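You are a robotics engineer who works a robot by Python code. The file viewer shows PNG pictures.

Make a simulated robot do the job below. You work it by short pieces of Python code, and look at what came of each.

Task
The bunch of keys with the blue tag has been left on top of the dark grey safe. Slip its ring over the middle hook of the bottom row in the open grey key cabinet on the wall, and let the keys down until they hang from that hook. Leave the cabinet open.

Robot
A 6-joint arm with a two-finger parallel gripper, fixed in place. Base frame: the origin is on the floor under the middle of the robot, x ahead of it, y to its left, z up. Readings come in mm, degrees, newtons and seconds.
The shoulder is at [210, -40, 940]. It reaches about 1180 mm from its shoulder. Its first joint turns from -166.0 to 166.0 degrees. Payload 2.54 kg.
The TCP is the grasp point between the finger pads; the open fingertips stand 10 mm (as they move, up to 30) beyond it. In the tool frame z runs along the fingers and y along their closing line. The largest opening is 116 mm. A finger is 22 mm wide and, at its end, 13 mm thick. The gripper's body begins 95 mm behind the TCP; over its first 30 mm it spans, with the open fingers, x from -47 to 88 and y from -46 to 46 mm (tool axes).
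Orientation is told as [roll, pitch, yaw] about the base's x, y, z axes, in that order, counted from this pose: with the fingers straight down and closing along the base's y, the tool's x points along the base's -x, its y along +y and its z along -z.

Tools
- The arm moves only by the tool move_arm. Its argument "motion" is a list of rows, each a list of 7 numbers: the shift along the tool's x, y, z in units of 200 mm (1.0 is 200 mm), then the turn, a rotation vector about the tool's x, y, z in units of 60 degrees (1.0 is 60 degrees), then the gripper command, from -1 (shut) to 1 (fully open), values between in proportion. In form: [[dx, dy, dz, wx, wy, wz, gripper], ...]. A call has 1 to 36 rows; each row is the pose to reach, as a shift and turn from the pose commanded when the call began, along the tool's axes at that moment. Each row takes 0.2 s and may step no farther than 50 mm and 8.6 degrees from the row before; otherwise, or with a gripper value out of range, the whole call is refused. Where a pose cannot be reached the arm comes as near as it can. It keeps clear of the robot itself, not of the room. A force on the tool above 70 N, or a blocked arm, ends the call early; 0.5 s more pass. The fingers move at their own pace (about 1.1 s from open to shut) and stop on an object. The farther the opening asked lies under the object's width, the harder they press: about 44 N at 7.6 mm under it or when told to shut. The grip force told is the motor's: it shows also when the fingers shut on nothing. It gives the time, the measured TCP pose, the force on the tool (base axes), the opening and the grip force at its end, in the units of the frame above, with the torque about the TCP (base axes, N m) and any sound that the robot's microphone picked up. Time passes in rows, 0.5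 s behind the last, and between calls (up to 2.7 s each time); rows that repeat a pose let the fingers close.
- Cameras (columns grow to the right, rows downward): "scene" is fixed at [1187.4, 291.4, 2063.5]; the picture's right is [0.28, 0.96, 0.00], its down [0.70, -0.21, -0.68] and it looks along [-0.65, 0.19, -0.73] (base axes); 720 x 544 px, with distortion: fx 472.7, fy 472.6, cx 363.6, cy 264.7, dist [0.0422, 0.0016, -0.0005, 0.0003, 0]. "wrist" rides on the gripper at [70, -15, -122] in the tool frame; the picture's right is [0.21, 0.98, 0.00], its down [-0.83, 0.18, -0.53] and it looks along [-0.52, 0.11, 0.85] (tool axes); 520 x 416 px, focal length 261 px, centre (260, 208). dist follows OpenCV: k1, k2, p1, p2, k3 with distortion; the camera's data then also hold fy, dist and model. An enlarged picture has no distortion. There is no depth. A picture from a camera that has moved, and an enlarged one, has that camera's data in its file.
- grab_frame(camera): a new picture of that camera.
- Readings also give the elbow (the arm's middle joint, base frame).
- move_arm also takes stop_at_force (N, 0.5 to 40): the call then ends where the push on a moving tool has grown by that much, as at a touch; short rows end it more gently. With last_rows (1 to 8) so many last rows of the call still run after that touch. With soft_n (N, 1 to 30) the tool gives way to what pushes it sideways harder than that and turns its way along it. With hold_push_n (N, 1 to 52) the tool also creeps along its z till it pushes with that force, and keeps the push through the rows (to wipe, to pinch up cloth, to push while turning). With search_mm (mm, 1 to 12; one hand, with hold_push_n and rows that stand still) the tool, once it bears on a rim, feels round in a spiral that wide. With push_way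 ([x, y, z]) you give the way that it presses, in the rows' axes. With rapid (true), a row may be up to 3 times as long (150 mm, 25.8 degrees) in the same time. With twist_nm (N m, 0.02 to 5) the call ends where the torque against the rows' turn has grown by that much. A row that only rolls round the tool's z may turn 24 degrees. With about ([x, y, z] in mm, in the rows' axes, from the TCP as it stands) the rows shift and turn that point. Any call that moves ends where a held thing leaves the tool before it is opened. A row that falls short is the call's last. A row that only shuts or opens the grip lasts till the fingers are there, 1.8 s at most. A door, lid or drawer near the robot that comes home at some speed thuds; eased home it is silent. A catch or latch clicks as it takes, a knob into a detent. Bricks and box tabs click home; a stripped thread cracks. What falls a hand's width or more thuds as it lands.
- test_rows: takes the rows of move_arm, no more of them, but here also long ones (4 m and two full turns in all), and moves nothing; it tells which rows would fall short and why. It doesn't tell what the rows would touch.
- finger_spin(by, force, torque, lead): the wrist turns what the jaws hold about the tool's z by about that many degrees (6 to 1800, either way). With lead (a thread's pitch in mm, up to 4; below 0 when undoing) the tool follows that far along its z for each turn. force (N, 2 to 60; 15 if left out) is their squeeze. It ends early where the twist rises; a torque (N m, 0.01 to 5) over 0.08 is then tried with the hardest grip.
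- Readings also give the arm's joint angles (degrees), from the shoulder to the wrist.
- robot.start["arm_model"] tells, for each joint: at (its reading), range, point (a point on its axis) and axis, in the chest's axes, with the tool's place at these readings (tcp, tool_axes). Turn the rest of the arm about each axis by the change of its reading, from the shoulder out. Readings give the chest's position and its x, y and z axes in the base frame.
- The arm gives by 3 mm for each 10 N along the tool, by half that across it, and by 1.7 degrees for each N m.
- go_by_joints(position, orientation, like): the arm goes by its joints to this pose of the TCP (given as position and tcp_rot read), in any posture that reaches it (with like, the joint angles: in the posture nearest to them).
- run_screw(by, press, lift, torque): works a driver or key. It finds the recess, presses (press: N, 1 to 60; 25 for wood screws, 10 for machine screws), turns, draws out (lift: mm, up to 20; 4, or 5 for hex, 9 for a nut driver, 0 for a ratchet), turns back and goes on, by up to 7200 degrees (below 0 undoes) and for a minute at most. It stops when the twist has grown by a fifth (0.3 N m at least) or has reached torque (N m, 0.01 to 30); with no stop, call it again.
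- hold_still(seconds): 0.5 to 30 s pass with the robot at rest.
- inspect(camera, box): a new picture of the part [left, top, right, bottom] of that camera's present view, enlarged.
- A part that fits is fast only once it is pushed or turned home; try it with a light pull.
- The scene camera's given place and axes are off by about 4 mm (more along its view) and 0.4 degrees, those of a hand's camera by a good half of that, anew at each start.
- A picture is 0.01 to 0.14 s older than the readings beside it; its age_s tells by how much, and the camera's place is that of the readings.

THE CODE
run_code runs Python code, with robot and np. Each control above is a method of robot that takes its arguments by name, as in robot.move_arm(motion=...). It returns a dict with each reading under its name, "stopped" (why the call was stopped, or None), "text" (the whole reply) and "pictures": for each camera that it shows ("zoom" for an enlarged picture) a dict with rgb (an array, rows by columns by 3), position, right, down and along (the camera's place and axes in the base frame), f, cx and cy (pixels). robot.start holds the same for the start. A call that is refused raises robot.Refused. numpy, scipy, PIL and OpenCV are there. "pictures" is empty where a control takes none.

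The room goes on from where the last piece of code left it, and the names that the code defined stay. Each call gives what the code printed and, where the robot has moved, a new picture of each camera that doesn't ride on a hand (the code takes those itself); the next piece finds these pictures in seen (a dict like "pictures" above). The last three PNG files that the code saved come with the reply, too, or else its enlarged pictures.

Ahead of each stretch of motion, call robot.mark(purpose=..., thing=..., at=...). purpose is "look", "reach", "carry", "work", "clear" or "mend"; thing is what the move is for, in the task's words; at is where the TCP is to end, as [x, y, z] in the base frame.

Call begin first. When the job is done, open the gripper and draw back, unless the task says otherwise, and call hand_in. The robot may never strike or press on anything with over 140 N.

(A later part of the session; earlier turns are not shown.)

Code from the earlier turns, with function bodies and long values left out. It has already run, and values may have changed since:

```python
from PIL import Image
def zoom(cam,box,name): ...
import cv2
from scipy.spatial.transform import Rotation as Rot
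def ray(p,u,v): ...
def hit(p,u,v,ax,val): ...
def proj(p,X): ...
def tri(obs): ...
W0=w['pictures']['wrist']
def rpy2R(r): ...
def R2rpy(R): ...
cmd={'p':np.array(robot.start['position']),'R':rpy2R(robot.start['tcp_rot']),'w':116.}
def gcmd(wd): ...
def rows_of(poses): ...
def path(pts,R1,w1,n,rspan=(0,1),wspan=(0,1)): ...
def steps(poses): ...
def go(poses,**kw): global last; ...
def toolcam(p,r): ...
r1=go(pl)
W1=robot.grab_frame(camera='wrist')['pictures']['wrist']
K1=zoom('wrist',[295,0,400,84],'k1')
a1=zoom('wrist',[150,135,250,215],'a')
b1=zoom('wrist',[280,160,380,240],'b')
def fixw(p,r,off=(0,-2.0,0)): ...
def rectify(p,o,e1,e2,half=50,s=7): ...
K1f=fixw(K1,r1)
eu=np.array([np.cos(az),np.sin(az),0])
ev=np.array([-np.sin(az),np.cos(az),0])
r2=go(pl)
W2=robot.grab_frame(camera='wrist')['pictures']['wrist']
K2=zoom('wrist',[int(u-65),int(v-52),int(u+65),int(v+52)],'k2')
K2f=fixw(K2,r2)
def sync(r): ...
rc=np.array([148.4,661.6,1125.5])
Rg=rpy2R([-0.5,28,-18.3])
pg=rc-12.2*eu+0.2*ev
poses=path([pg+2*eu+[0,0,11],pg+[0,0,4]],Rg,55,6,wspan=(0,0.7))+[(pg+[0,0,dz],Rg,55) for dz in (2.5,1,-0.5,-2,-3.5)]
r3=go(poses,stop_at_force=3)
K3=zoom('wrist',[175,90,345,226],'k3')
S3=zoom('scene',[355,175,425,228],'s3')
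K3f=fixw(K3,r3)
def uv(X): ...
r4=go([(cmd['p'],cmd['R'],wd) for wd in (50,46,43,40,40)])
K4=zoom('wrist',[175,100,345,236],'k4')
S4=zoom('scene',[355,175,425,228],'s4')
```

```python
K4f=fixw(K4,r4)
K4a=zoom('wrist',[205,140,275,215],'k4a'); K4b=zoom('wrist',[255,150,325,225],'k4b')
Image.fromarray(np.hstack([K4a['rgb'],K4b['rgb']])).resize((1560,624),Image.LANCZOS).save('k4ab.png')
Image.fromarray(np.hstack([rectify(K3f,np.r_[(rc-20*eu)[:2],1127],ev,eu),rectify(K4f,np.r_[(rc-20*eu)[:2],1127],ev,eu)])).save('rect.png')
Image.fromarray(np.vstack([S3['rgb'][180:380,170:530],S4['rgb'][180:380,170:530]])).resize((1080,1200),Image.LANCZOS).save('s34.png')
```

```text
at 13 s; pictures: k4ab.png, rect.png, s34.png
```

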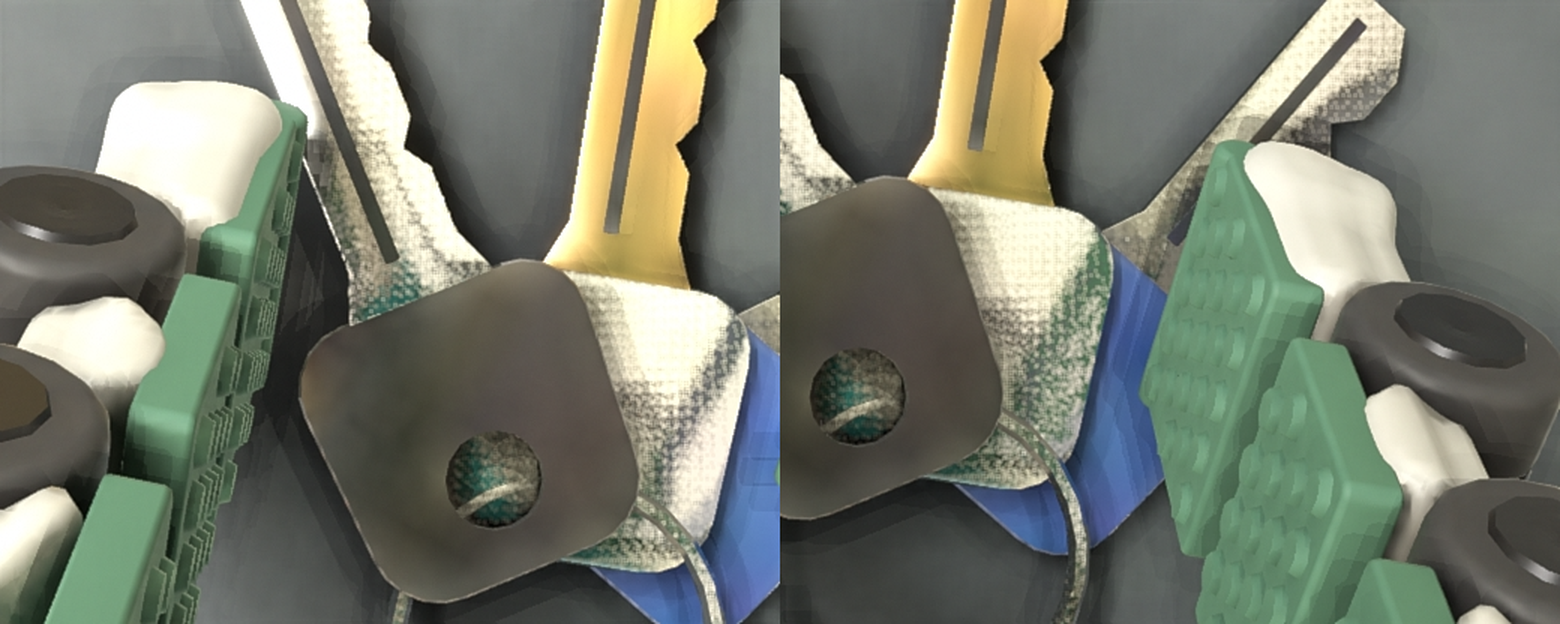

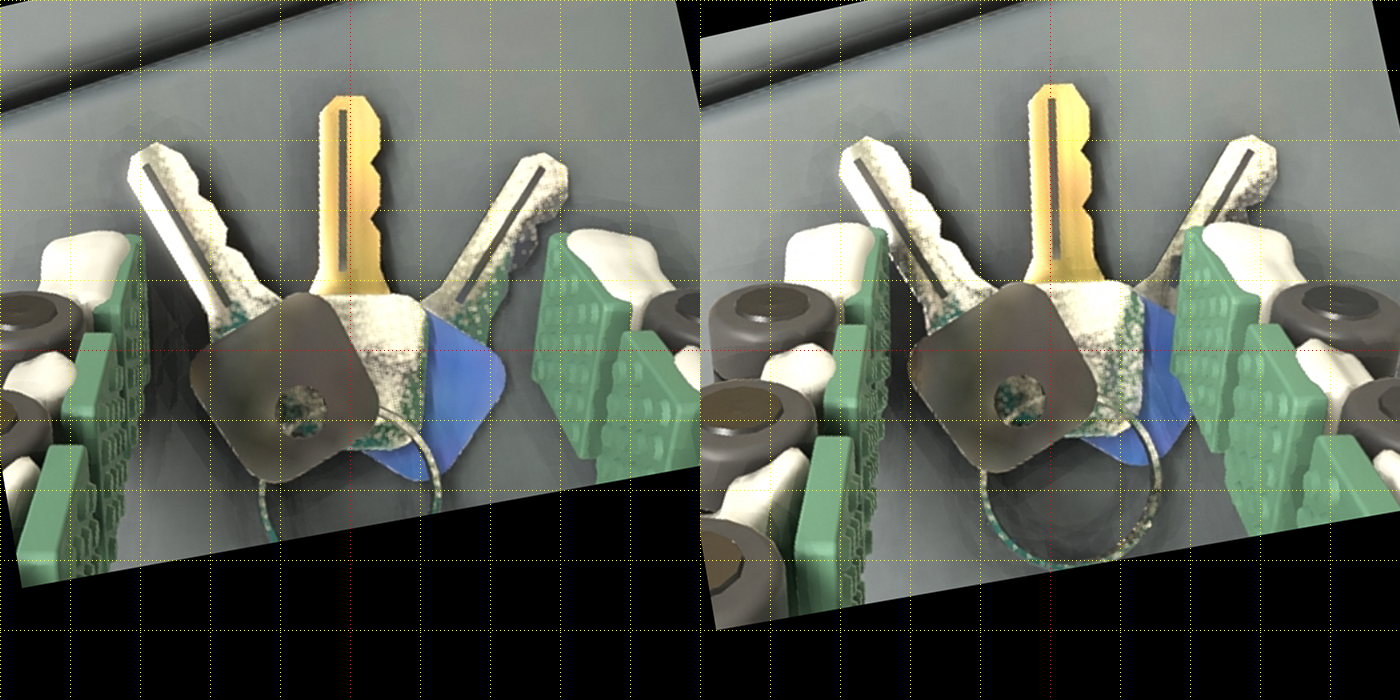

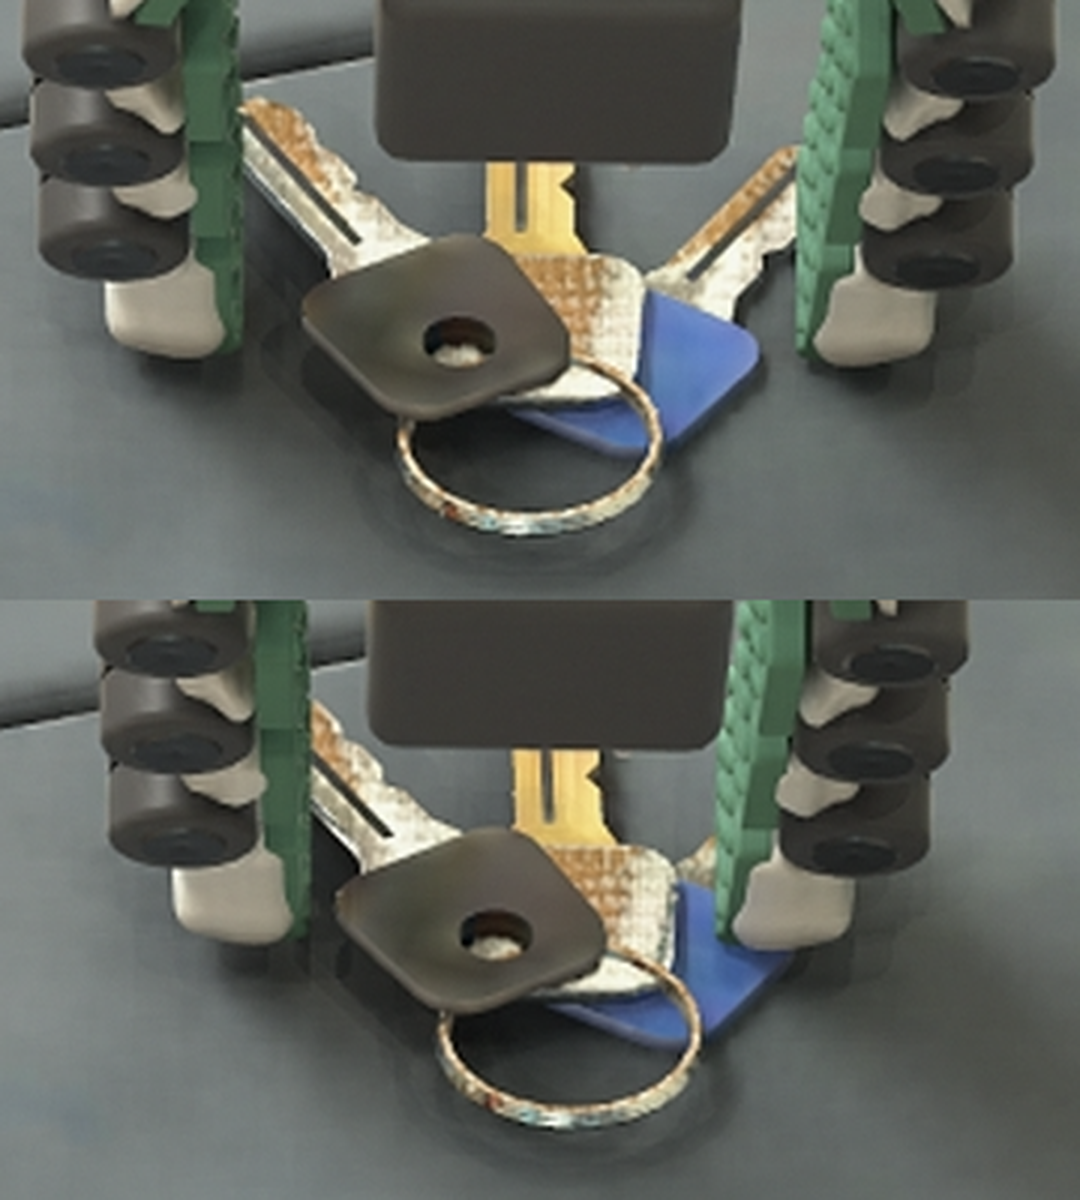

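```python
def toolpt(r,q): return np.array(r['position'])+rpy2R(r['tcp_rot'])@np.array(q,float)
for nm,K,r,pts in (('K3',K3,r3,{'RL':(375,337),'RU':(407,245),'LU':(129,188)}),('K4',K4,r4,{'RL':(342,294),'RU':(368,206),'LU':(167,165)})):
    t=toolcam(K,r); print(nm,t['position'],t['along'],t['right'])
    for k,(u,v) in pts.items(): print(' ',k,hit(t,u,v,0,-11 if k[1]=='L' else 11),hit(t,u,v,2,28.5))
for nm,K,r,pts in (('a1',a1,r1,{'LU':(304,79),'LL':(285,254)}),('b1',b1,r1,{'RU':(189,65),'RL':(131,221)})):
    t=toolcam(K,r)
    for k,(u,v) in pts.items(): print(nm,k,hit(t,u,v,0,-11 if k[1]=='L' else 11),hit(t,u,v,2,27))
t=toolcam(K4a,r4); print('K4a LU',hit(t,305/1.5,108/1.5,2,29.5),'LL',hit(t,258/1.5,390/1.5,2,29.5))
t=toolcam(K4b,r4); print('K4b RU',hit(t,(1216-780)/1.5,143/1.5,2,29.5),'RL',hit(t,(1141-780)/1.5,398/1.5,2,29.5))
```

```text
K3 [  69.89  -14.8  -122.47] [-0.52  0.12  0.84] [ 0.21  0.98 -0.  ]
  RL [-11.    28.74  26.2 ] [-12.25  29.41  28.5 ]
  RU [11.   28.91 26.6 ] [10.25 29.47 28.5 ]
  LU [ 11.   -27.68  26.45] [ 10.19 -27.86  28.5 ]
K4 [  70.89  -14.75 -121.03] [-0.52  0.11  0.85] [ 0.21  0.98 -0.  ]
  RL [-11.    21.98  33.64] [-8.28 20.76 28.5 ]
  RU [11.   21.34 32.43] [12.53 20.42 28.5 ]
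  LU [ 11.   -20.67  32.1 ] [ 12.41 -20.53  28.5 ]
a1 LU [ 11.   -31.36  27.06] [ 11.02 -31.36  27.  ]
a1 LL [-11.   -31.02  25.74] [-11.69 -31.17  27.  ]
b1 RU [11.   35.62 26.85] [10.94 35.67 27.  ]
b1 RL [-11.    35.3   26.36] [-11.35  35.51  27.  ]
K4a LU [ 12.64 -20.55  29.5 ] LL [-10.88 -20.6   29.5 ]
K4b RU [12.26 20.76 29.5 ] RL [-10.14  21.16  29.5 ]
at 13 s; pictures: none, as the robot has not moved
```

```python
def camR(p): 
    M=np.array([p['right'],p['down'],p['along']]).T; U,_,Vt=np.linalg.svd(M); return U@Vt
Rtc=Rot.from_matrix([rpy2R(r['tcp_rot']).T@camR(p) for p,r in ((W0,robot.start),(K1,r1),(K2,r2),(K3,r3),(K4,r4))]).mean().as_matrix()
ctool=np.array([70,-15.2,-122.])
def campose(p):
    R=camR(p)@Rtc.T; return np.array(p['position'])-R@ctool,R
for p,r,tz in ((W0,robot.start,10),(K1,r1,26.8),(K2,r2,26.8),(K3,r3,27.9),(K4,r4,29.4)):
    P,R=campose(p); hw=r['gripper_width']/2
    print(P,np.array(r['position'])-P,R2rpy(R),r['tcp_rot'],'corners',P+R@[-11,hw,tz],P+R@[-11,-hw,tz])
F3={'blk hole':((200,203),(204,264),(216,330)),'Rtip':((424,62),(426,115),(411,198)),'Rroot':((334,161),(339,207),(338,278)),'Mroot':((253,101),(258,161),(266,239)),'Lroot':((162,98),(162,168),(183,254))}
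for k,(p,q,s) in F3.items(): print(k,tri([(K1,*p),(K2,*q),(K3,*s)]))
print('ring',tri([(K1,219,296),(K2,229,337)]))
K4c=zoom('wrist',[205,160,325,256],'k4c')
```

```text
[ 827.38  131.68 1174.22] [ 0.12 -1.68 -0.42] [-0.08  0.05  0.05] [0.0, 0.0, 0.1] corners [ 838.32  189.78 1164.12] [ 838.42   73.58 1164.29]
[ 253.01  573.83 1210.27] [-0.71 -1.93  0.53] [ -0.27  27.81 -18.32] [-0.3, 27.8, -18.3] corners [ 260.45  605.36 1181.3 ] [ 240.21  543.8  1181.57]
[ 156.65  665.09 1176.98] [ 0.15 -1.59  0.52] [ -0.3   27.69 -18.25] [-0.3, 27.7, -18.3] corners [ 164.1   696.6  1147.98] [ 143.96  635.01 1148.28]
[ 136.69  666.8  1151.09] [-0.79 -0.4  -0.39] [ -0.1   28.08 -18.18] [-0.2, 28.2, -18.2] corners [ 141.97  693.91 1121.25] [ 124.88  641.74 1121.34]
[ 135.98  665.42 1152.76] [ 1.22 -0.82  0.44] [ -0.13  28.47 -18.29] [-0.1, 28.4, -18.3] corners [ 138.09  685.71 1121.63] [ 125.58  647.72 1121.71]
blk hole (array([ 135.67,  660.25, 1130.01]), [0.1, 0.31, 0.23])
Rtip (array([ 113.49,  704.5 , 1125.51]), [0.11, 0.49, 0.43])
Rroot (array([ 128.24,  686.85, 1125.33]), [0.2, 0.72, 0.55])
Mroot (array([ 118.46,  672.68, 1126.82]), [0.08, 0.46, 0.44])
Lroot (array([ 119.06,  655.29, 1130.78]), [0.2, 1.03, 0.97])
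ring (array([ 149.03,  663.51, 1126.22]), [0.39, 0.39])
at 13 s; pictures: k4c.png
```

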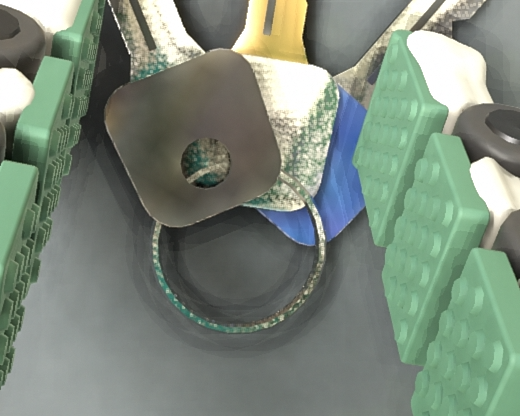

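```python
def ringfit(p,pts,z):
    X=np.array([hit(p,u,v,2,z)[:2] for u,v in pts]); A=np.c_[2*X,np.ones(len(X))]; s=np.linalg.lstsq(A,(X**2).sum(1),rcond=None)[0]
    return np.r_[s[:2],z],np.sqrt(s[2]+s[0]**2+s[1]**2)
rc2,rr=ringfit(K4c,[(156,247),(170,293),(236,329),(297,304),(322,247),(305,192)],1126.2); print(rc2,rr)
m0,m1=hit(K4,281,207,2,1126.8),hit(K4,297,98,2,1126.8); eu2=(m0-m1)/np.linalg.norm(m0-m1); az2=np.degrees(np.arctan2(eu2[1],eu2[0])); print(az2)
bc=hit(K4c,105,121,2,1130); print('black corner',bc,np.linalg.norm((bc-rc2)[:2]),np.degrees(np.arctan2(*(rc2-bc)[1::-1])))
yaw=az2-33
et=np.array([np.cos(np.radians(yaw)),np.sin(np.radians(yaw)),0]); ed=np.array([-et[1],et[0],0])
for nm,X in (('black corner',bc),('blade root',hit(K4,186,236,2,1129.5)),('blade',hit(K4,143,115,2,1129.5)),('blue bottom',hit(K4c,305,245,2,1124))): print(nm,'t,d',(X-rc2)@et,(X-rc2)@ed)
Rg2=rpy2R([0,35,yaw])
cor=rc2+1.0*et-8.3*ed; cor[2]=1121.3
pg2=cor-Rg2@np.array([-11,0,28.4]); print(pg2,yaw)
cmd['p'],cmd['R']=campose(K4)
# commanded pose lies about 1.7 mm under the pressed pose
cmd['p']=cmd['p']-[0,0,1.7]
def pivot_path(cs,R1,w1,n,rspan,wspan,tip=np.array([-11,0,28.5])):
    p0=cmd['p'].copy(); cmd['p']=p0+cmd['R']@tip
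    ps=path(cs,R1,w1,n,rspan,wspan); cmd['p']=p0
    return [(p-R@tip,R,wd) for p,R,wd in ps]
c0=cmd['p']+cmd['R']@np.array([-11,0,28.5])
pl=pivot_path([c0+[0,0,8],(c0+cor)/2+[0,0,14],cor+[0,0,13]+2*et],Rg2,52,10,(0.33,1),(0.2,0.7))
print(steps(pl))
for p,R,wd in pl: print(p+R@np.array([-11,0,28.5]),R2rpy(R),wd)
print(robot.test_rows(motion=rows_of(pl))['text'])
```

```text
[ 148.55  666.94 1126.2 ] 12.560686914419309
-15.701094119628257
black corner [ 127.62  649.68 1130.  ] 27.127801849812467 39.50169798133994
black corner t,d -0.850783524986281 -27.11445740921807
blade root t,d -8.591238546281003 -28.449874745520535
blade t,d -21.075839917013983 -50.63536540688924
blue bottom t,d -6.549806421647564 7.872651555326272
[ 147.78  655.24 1150.87] -48.70109411962826
(np.float64(3.8924459128159965), np.float64(6.101566951123836))
[ 132.06  666.67 1122.1 ] [ -0.13  28.47 -18.29] 40.0
[ 131.84  666.78 1124.23] [ -0.13  28.47 -18.29] 40.0
[ 131.88  666.77 1126.9 ] [ -0.13  28.47 -18.29] 41.0896
[ 132.64  666.38 1129.85] [ -0.01  28.84 -19.99] 44.0512
[ 134.38  665.48 1132.66] [  0.28  30.11 -25.81] 47.2
[ 136.74  664.16 1134.64] [  0.43  31.39 -31.7 ] 50.3488
[ 139.2   662.65 1135.34] [  0.43  32.61 -37.31] 52.0
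[ 141.42  661.18 1135.14] [  0.31  33.67 -42.27] 52.0
[ 143.18  659.98 1134.66] [  0.14  34.49 -46.2 ] 52.0
[ 144.29  659.21 1134.3 ] [ -0.   35.  -48.7] 52.0
every row is in reach
at 13 s; pictures: scene
```

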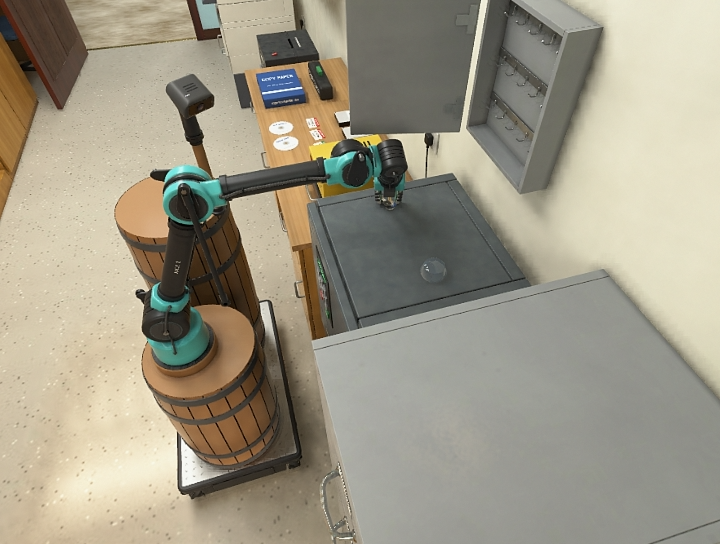

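```python
yaw=az2-30
et=np.array([np.cos(np.radians(yaw)),np.sin(np.radians(yaw)),0]); ed=np.array([-et[1],et[0],0])
Rg2=rpy2R([0,36,yaw])
cor=rc2+1.0*et-7.5*ed; cor[2]=1121.3
pl=pivot_path([c0+[0,0,8],(c0+cor)/2+[0,0,13],cor+[0,0,12]+1.5*et],Rg2,51,8,(0.33,1),(0.2,0.7))
print(steps(pl))
robot.mark(purpose='mend',thing='bunch of keys with the blue tag',at=[float(x) for x in pl[-1][0]])
r5=go(pl)
K5=zoom('wrist',[175,100,345,236],'k5')
S5=zoom('scene',[330,100,470,230],'s5')
P5,R5=campose(K5); print(P5,R2rpy(R5),pl[-1][0])
Image.fromarray(rectify(K5,np.r_[rc2[:2],1126.5],ed,et)).save('rect.png')
```

```text
(np.float64(4.93399315675177), np.float64(6.931970716061441))
t: 15.7
position: [150.9, 654.6, 1161.3]
tcp_rot: [-0.1, 35.9, -46.0]
force: [0.4, 0.0, -0.2]
wrist_torque: [-0.01, 0.0, -0.04]
gripper_width: 50.7
grip_force: 0.5
joint angles: [-86.0, 12.6, 0.0, 91.9, 28.3, 66.9, 126.1]
elbow: [216.1, 56.5, 1375.5]
joints allow a turn about the tool's z of: [40.0, -290.0]
chest position: [210.5, 2.4, 939.8]
chest axes: [[1.0, 0.0, -0.0005], [0.0, 1.0, -0.0012], [0.0005, 0.0012, 1.0]]
[ 150.61  655.44 1161.2 ] [ -0.07  35.84 -46.  ] [ 150.41  654.29 1162.82]
at 16 s; pictures: scene, k5.png, s5.png, rect.png
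```

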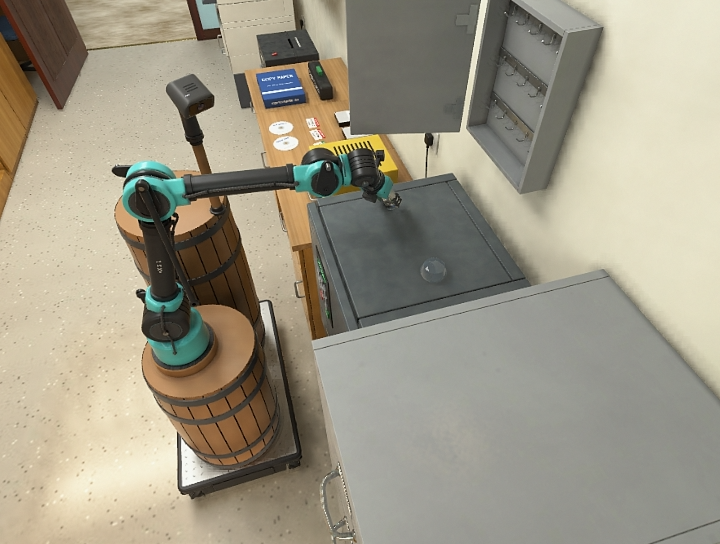

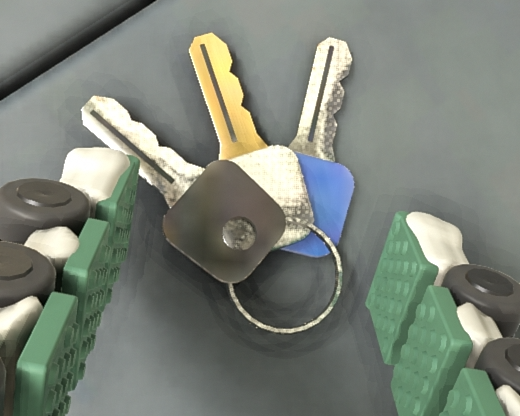

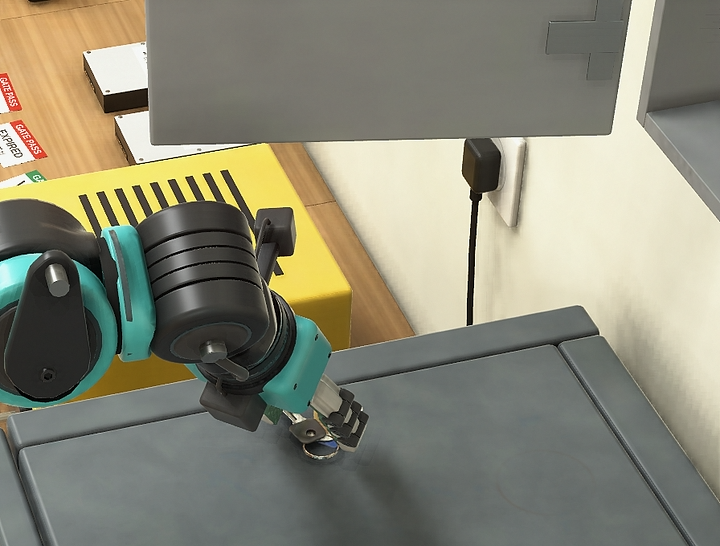

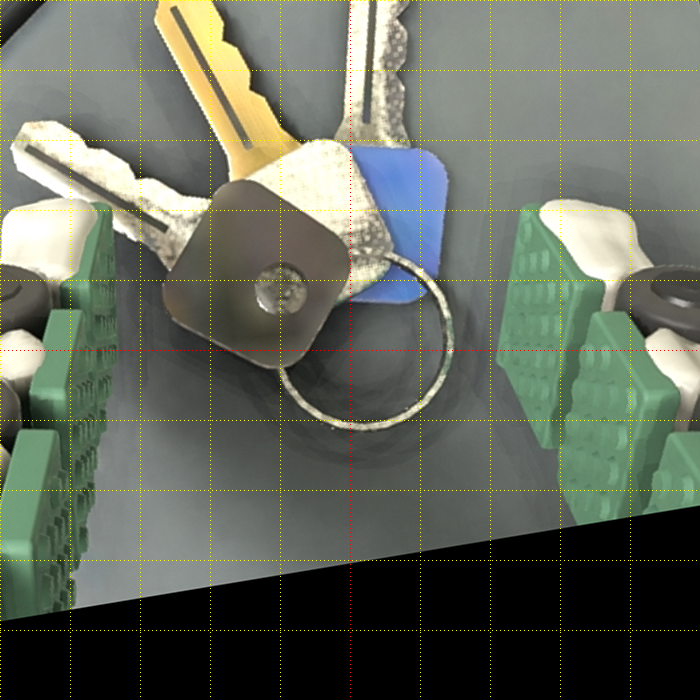

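```python
rc3,rr=ringfit(K5,[(232,292),(250,321),(286,331),(323,315),(339,276),(331,245),(314,226)],1126.3); print(rc3,rr)
cmd['p'],cmd['R']=P5.copy(),R5
yaw=-49.3
et=np.array([np.cos(np.radians(yaw)),np.sin(np.radians(yaw)),0]); ed=np.array([-et[1],et[0],0])
Rg2=rpy2R([0,36,yaw])
cor=rc3+0.4*et-8.0*ed; cor[2]=1121.25
tip=np.array([-11,0,28.2])
pl=pivot_path([cor+[0,0,4]],Rg2,51,3,(0,1),(0,1),tip)+[(cor+[0,0,dz]-Rg2@tip,Rg2,51) for dz in (2,0.5,-1,-2.5,-4)]
for p,R,wd in pl: print(p+R@tip)
robot.mark(purpose='mend',thing='bunch of keys with the blue tag',at=[float(x) for x in cor-Rg2@tip])
r6=go(pl,stop_at_force=2.5)
K6=zoom('wrist',[175,110,345,246],'k6')
S6=zoom('scene',[355,175,425,228],'s6')
P6,R6=campose(K6); print(P6,R2rpy(R6),P6+R6@tip,cor)
Image.fromarray(rectify(K6,np.r_[rc3[:2],1126.5],ed,et)).save('rect.png')
```

```text
[ 148.53  669.29 1126.3 ] 12.686997850971565
[ 144.58  661.7  1130.  ]
[ 143.47  662.95 1127.15]
[ 142.73  663.77 1125.25]
[ 142.73  663.77 1123.25]
[ 142.73  663.77 1121.75]
[ 142.73  663.77 1120.25]
[ 142.73  663.77 1118.75]
[ 142.73  663.77 1117.25]
t: 17.9
position: [148.3, 658.2, 1149.8]
tcp_rot: [0.0, 36.1, -49.0]
force: [0.3, 0.7, 1.4]
wrist_torque: [0.02, 0.01, 0.02]
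gripper_width: 50.7
grip_force: 0.1
joint angles: [-86.9, 12.3, 0.0, 93.7, 26.8, 64.9, 129.9]
elbow: [216.5, 54.2, 1373.0]
joints allow a turn about the tool's z of: [40.0, -300.0]
chest position: [210.5, 2.3, 939.8]
chest axes: [[1.0, 0.0, -0.0004], [0.0, 1.0, -0.0012], [0.0004, 0.0012, 1.0]]
stopped in row 8: the force on the tool changed by as much as was asked; the commanded pose now lies on the row's line, as far along as the tool got
[ 147.31  658.4  1150.56] [  0.01  36.02 -49.13] [ 142.28  664.21 1121.28] [ 142.73  663.77 1121.25]
at 18 s; pictures: scene, k6.png, s6.png, rect.png
```

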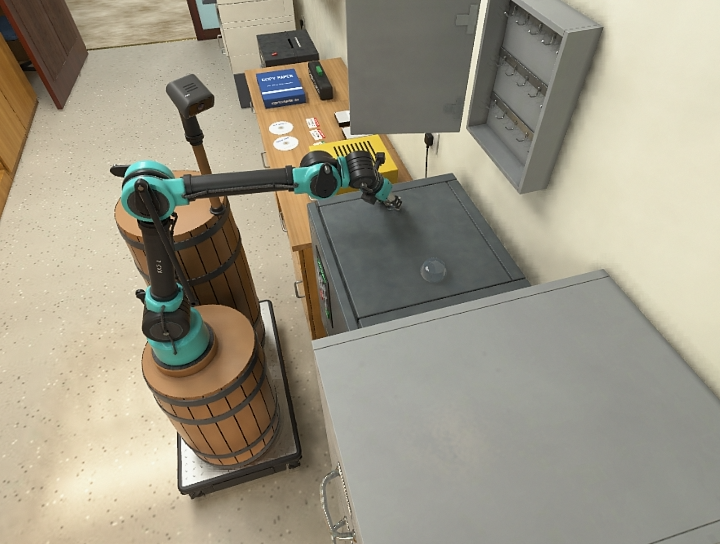

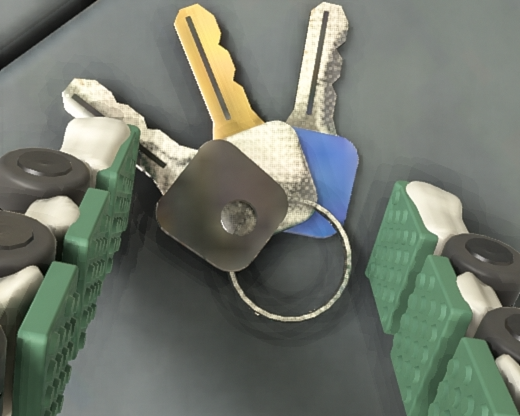

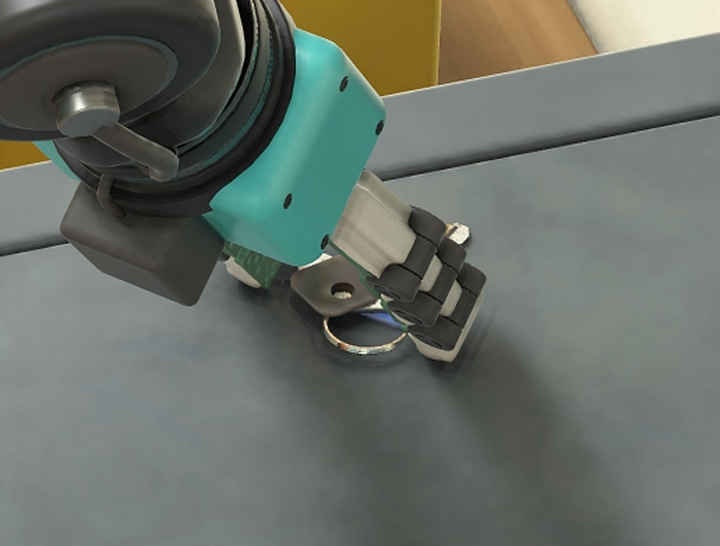

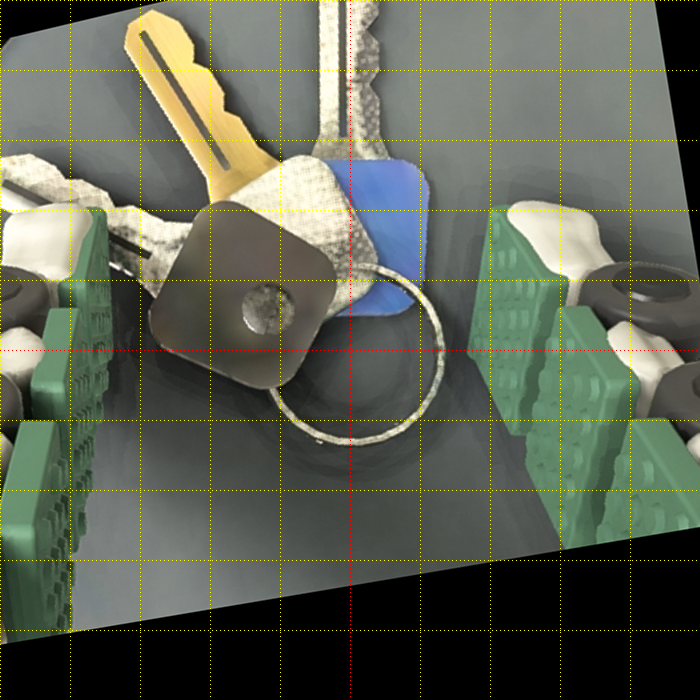

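```python
cmd['p'],cmd['R']=P6.copy(),R6
pt=P6+1.5*et+[0,0,0.6]
robot.mark(purpose='mend',thing='bunch of keys with the blue tag',at=[float(x) for x in pt])
r7=go([(P6+1.0*et+[0,0,0.3],R6,47),(pt,R6,44),(pt,R6,41),(pt,R6,38),(pt,R6,38)])
K7=zoom('wrist',[175,110,345,246],'k7')
S7=zoom('scene',[355,175,425,228],'s7')
P7,R7=campose(K7); print(P7,R2rpy(R7),P7+R7@tip)
Image.fromarray(rectify(K7,np.r_[rc3[:2],1126.5],ed,et)).save('rect.png')
```

```text
t: 19.6
position: [148.4, 656.5, 1150.4]
tcp_rot: [-0.2, 36.1, -49.1]
force: [-0.6, 0.9, 0.7]
mean force: [-0.16, 0.03, 0.22]
wrist_torque: [0.03, -0.01, 0.03]
gripper_width: 45.1
grip_force: 25.4
joint angles: [-86.8, 12.1, 0.0, 93.6, 26.9, 65.1, 129.8]
elbow: [216.0, 51.1, 1375.9]
joints allow a turn about the tool's z of: [40.0, -300.0]
chest position: [210.5, 2.4, 939.8]
chest axes: [[1.0, 0.0, -0.0004], [0.0, 1.0, -0.0012], [0.0004, 0.0012, 1.0]]
[ 148.24  656.75 1150.58] [ -0.26  35.91 -49.22] [ 143.16  662.45 1121.29]
at 20 s; pictures: scene, k7.png, s7.png, rect.png
```

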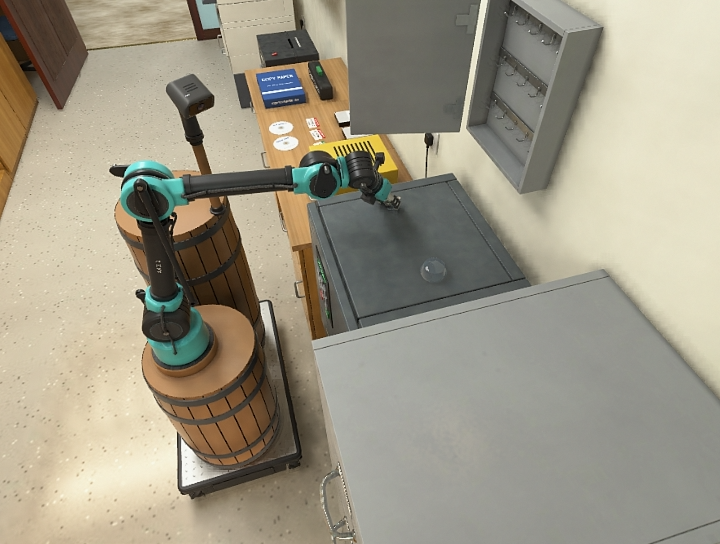

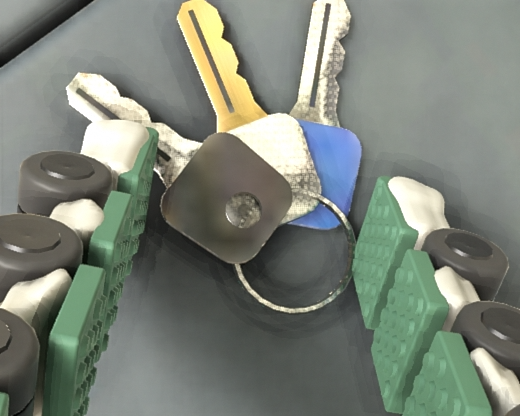

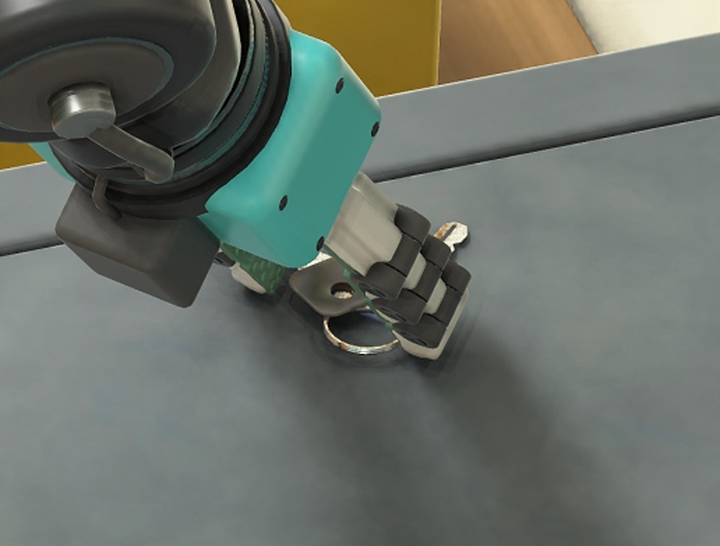

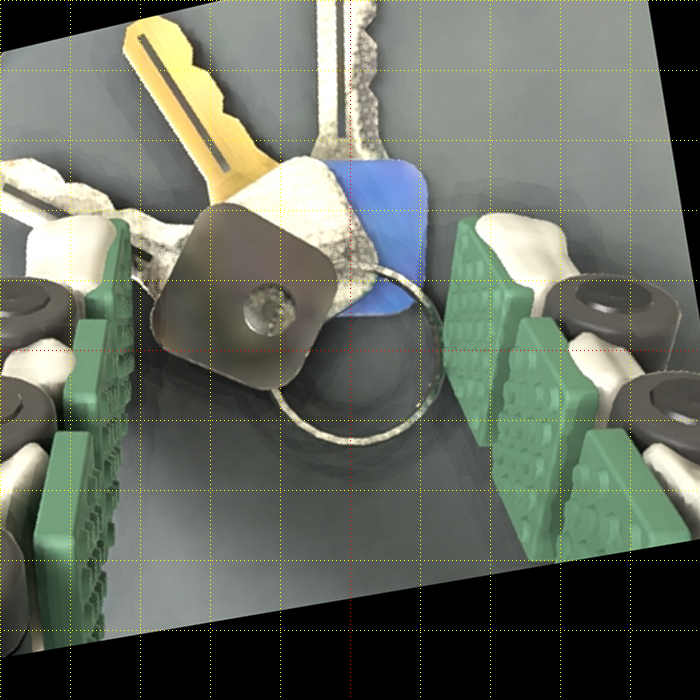

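```python
cmd['p'],cmd['R']=P7.copy(),R7
pl=path([P7+[2,0,12],P7+[18,0,30]],R7,38,5)
robot.mark(purpose='carry',thing='bunch of keys with the blue tag',at=[float(x) for x in pl[-1][0]])
r8=go(pl)
K8=zoom('wrist',[175,100,345,236],'k8')
S8=zoom('scene',[355,170,425,223],'s8')
P8,R8=campose(K8); print(P8,R2rpy(R8),P8+R8@tip)
```

```text
t: 21.3
position: [167.8, 655.2, 1180.5]
tcp_rot: [-0.1, 36.1, -49.1]
force: [0.5, 0.2, -0.2]
wrist_torque: [0.01, -0.01, 0.02]
gripper_width: 37.9
grip_force: 0.5
joint angles: [-85.0, 12.1, 0.0, 89.2, 27.6, 65.9, 128.0]
elbow: [219.4, 54.1, 1376.8]
joints allow a turn about the tool's z of: [40.0, -300.0]
chest position: [210.5, 2.3, 939.8]
chest axes: [[1.0, 0.0, -0.0005], [0.0, 1.0, -0.0012], [0.0005, 0.0012, 1.0]]
[ 166.4   656.26 1180.72] [ -0.13  35.99 -49.09] [ 161.32  662.02 1151.44]
at 21 s; pictures: scene, k8.png, s8.png
```

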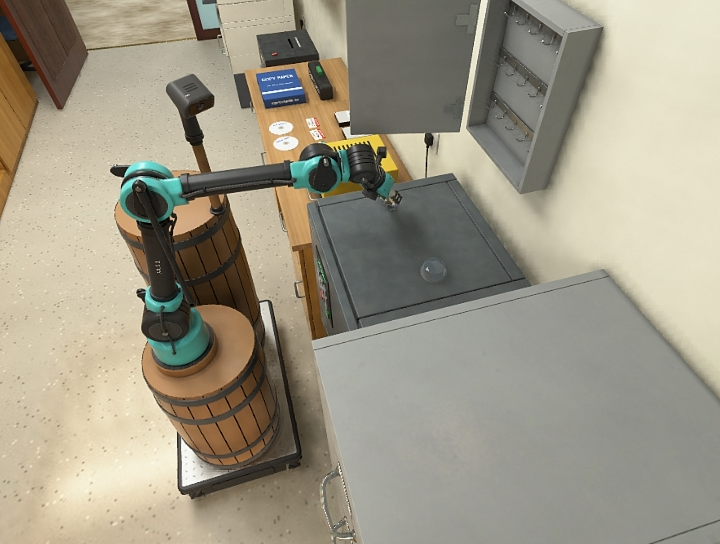

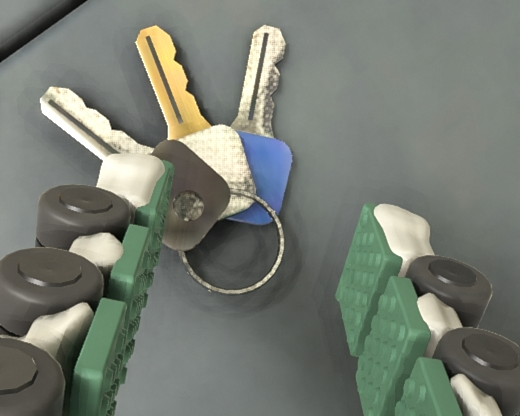

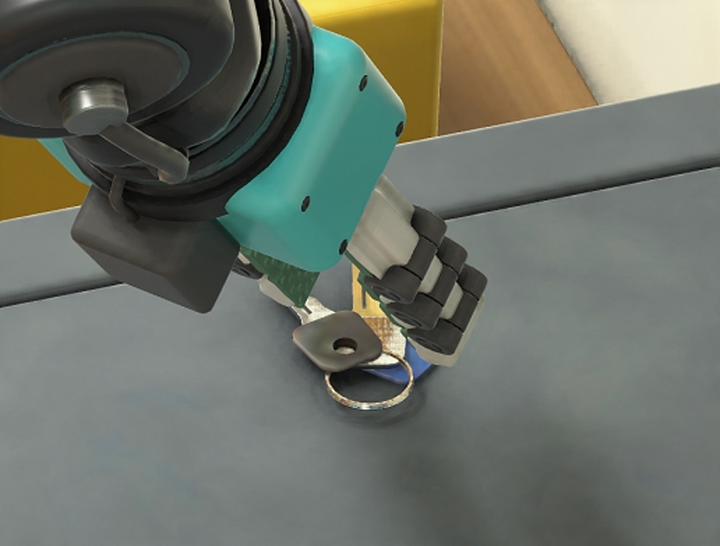

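```python
rc4,rr=ringfit(K8,[(183,256),(197,281),(232,292),(268,277),(282,240),(272,209),(250,195)],1126.3); print(rc4,rr,(rc4-rc3)@et,(rc4-rc3)@ed)
W8=robot.grab_frame(camera='wrist')['pictures']['wrist']; Image.fromarray(W8['rgb']).resize((1040,832),Image.LANCZOS).save('w8.png')
o=np.r_[rc3[:2],1126.5]-12*ed-10*et
Image.fromarray(np.hstack([rectify(K,o,ed,et,half=40,s=7) for K in (K6,K7,K8)])).save('rect.png')
Image.fromarray(np.vstack([S6['rgb'][200:400,190:530],S7['rgb'][200:400,190:530],S8['rgb'][251:451,190:530]])).resize((850,1500),Image.LANCZOS).save('s678.png')
print(S6['cx'],S6['cy'],S8['cx'],S8['cy'],S6['f'],S8['f'])
```

```text
[ 150.58  669.   1126.3 ] 12.698026741915088 1.559511013455326 1.360324303095865
88.6 923.2 88.6 974.3 4868.4 4868.4
at 21 s; pictures: w8.png, rect.png, s678.png
```

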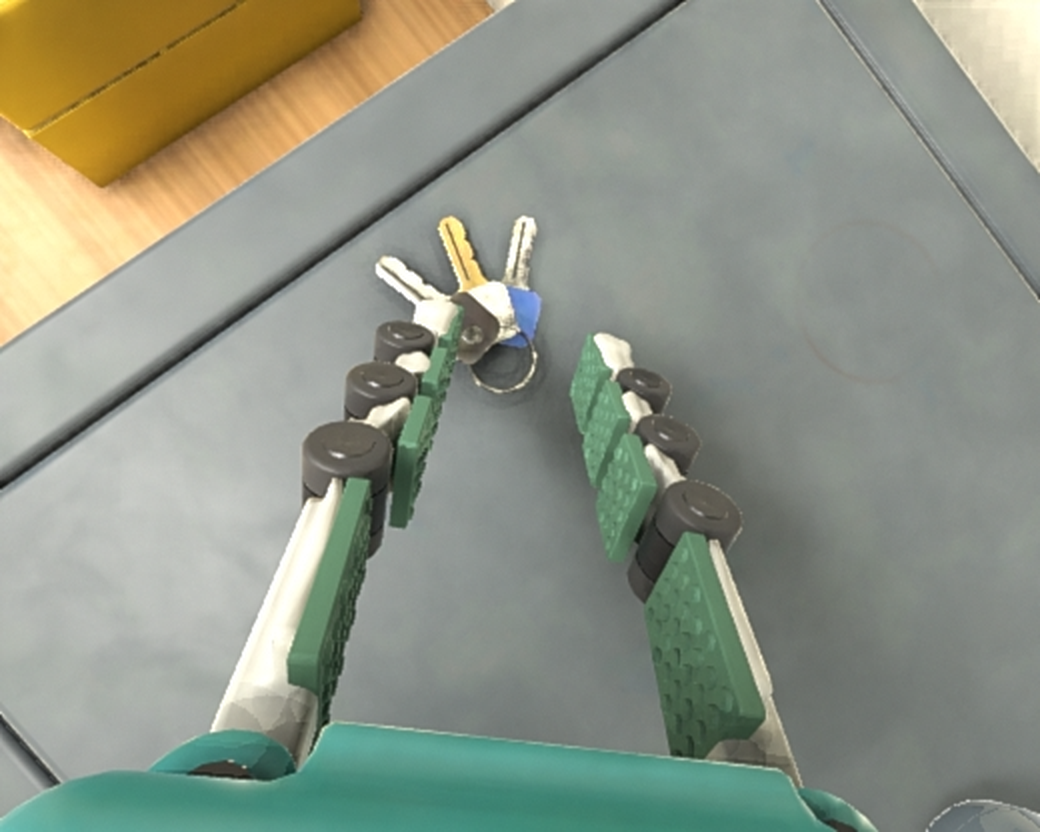

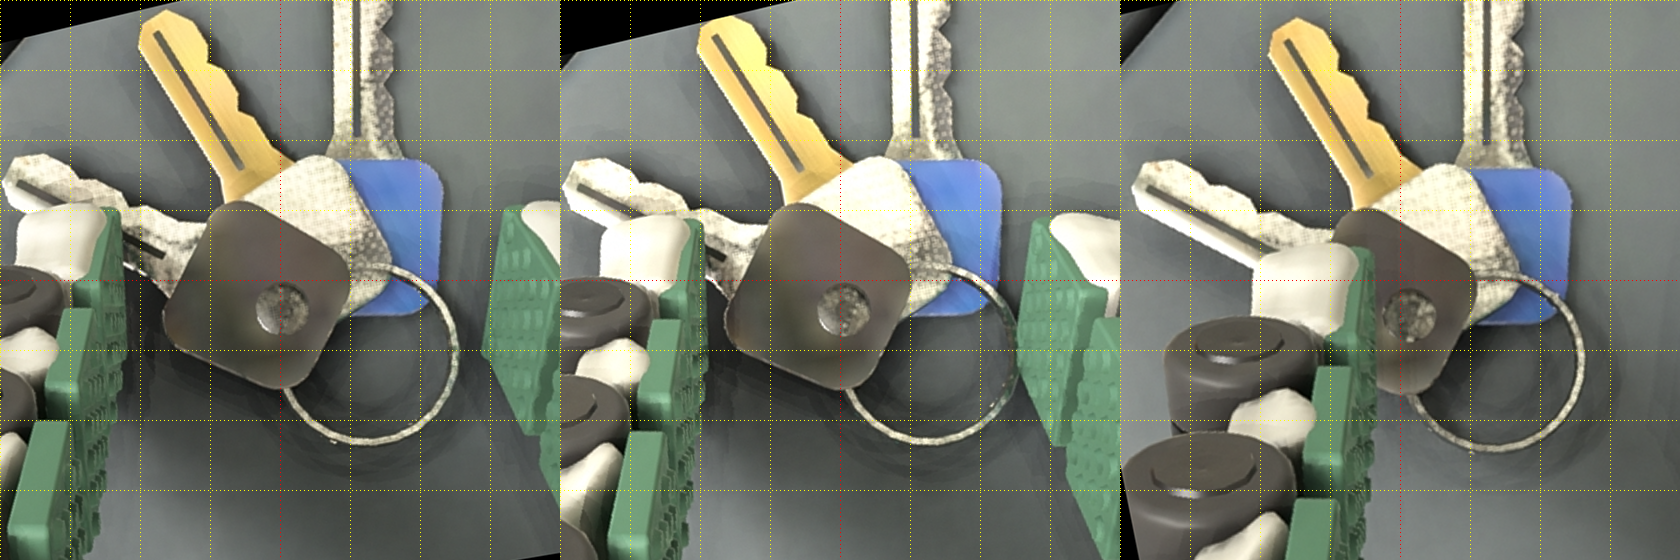

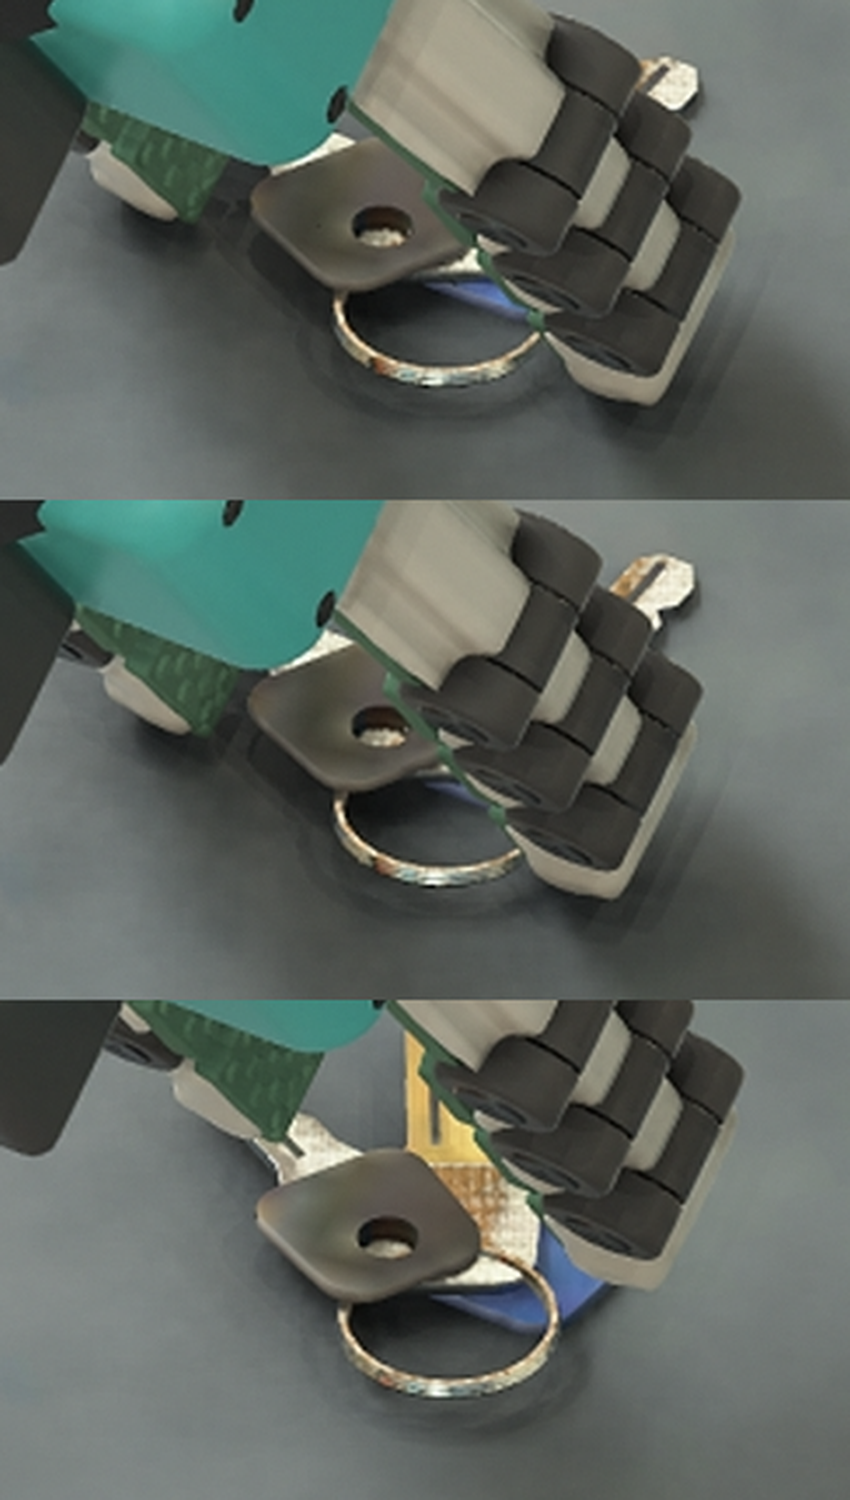

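```python
def warp_to(p,q):
    h,w_=q['rgb'].shape[:2]; U,V=np.meshgrid(np.arange(w_),np.arange(h))
    u=(U+0.5-q['cx'])/q['f']*p['f']+p['cx']-0.5; v=(V+0.5-q['cy'])/q['f']*p['f']+p['cy']-0.5
    return cv2.remap(p['rgb'],u.astype('f4'),v.astype('f4'),cv2.INTER_CUBIC)
ims=[warp_to(p,S6) for p in (S5,S6,S7,S8)]
def shift(a,b,box,m=10):
    x0,y0,x1,y1=box; ga=cv2.cvtColor(a,cv2.COLOR_RGB2GRAY).astype('f4'); gb=cv2.cvtColor(b,cv2.COLOR_RGB2GRAY).astype('f4')
    res=cv2.matchTemplate(gb[y0-m:y1+m,x0-m:x1+m],ga[y0:y1,x0:x1],cv2.TM_CCOEFF_NORMED); _,mx,_,(i,j)=cv2.minMaxLoc(res)
    def sub(a,b,c): return 0.5*(a-c)/(a-2*b+c)
    try: return round(i-m+sub(*res[j,i-1:i+2]),2),round(j-m+sub(*res[j-1:j+2,i]),2),round(mx,2)
    except Exception: return i-m,j-m,mx
for nm,box in dict(hole=(328,279,358,302),ring=(335,338,385,358),blkbottom=(305,300,345,322),blkcorner=(286,266,306,295),groove=(560,120,620,160)).items():
    print(nm,[shift(ims[1],im,box) for im in (ims[0],ims[2],ims[3])])
Image.fromarray(np.vstack([np.hstack([im[220:380,230:470] for im in ims[:2]]),np.hstack([im[220:380,230:470] for im in ims[2:]])])).resize((1440,960),Image.LANCZOS).save('cmp.png')
# plane sweep for the safe's top
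def sweep(p,q,o,half=40):
    out=[]
    for z in np.arange(1116,1129,1.0):
        n=160; g=(np.arange(n)-n/2)*half*2/n; A,B=np.meshgrid(g,g); rs=[]
        for c in (p,q):
            X=np.stack([o[0]+A,o[1]+B,np.full_like(A,z)],-1)-c['position']; zz=X@c['along']
            im=cv2.remap(cv2.cvtColor(c['rgb'],cv2.COLOR_RGB2GRAY).astype('f4'),(c['cx']-.5+c['f']*(X@c['right'])/zz).astype('f4'),(c['cy']-.5+c['f']*(X@c['down'])/zz).astype('f4'),cv2.INTER_CUBIC)
            rs.append(cv2.GaussianBlur(im,(0,0),1.5)-cv2.GaussianBlur(im,(0,0),8))
        out.append(np.corrcoef(rs[0].ravel(),rs[1].ravel())[0,1])
    return np.array(out)
print(hit(W8,435,150,2,1122))
o=hit(W8,435,150,2,1122)
print(sweep(W1,W8,o));print(sweep(W1,W2,o))
```

```text
hole [(np.float32(-0.11), np.float32(-0.31), 0.85), (np.float32(-0.17), np.float32(-0.09), 0.96), (np.float32(2.43), np.float32(4.36), 0.94)]
ring [(np.float32(0.43), np.float32(-0.23), 0.88), (np.float32(0.55), np.float32(-0.04), 0.97), (np.float32(2.47), np.float32(4.6), 0.88)]
blkbottom [(np.float32(0.22), np.float32(-0.3), 0.96), (np.float32(0.15), np.float32(0.1), 1.0), (np.float32(1.91), np.float32(3.92), 0.88)]
blkcorner [(np.float32(-0.44), np.float32(-1.04), 0.83), (np.float32(-0.56), np.float32(0.63), 0.85), (np.float32(2.95), np.float32(3.63), 0.78)]
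groove [(np.float32(-7.67), np.float32(1.07), 0.96), (np.float32(0.05), np.float32(0.01), 1.0), (np.float32(4.31), np.float32(-0.93), 0.99)]
[ 227.46  809.65 1122.  ]
[0.04 0.05 0.06 0.07 0.08 0.09 0.09 0.09 0.09 0.08 0.07 0.06 0.05]
[-0.    0.    0.    0.01  0.01  0.01  0.01  0.01  0.01  0.01  0.01  0.
 -0.  ]
at 21 s; pictures: cmp.png
```

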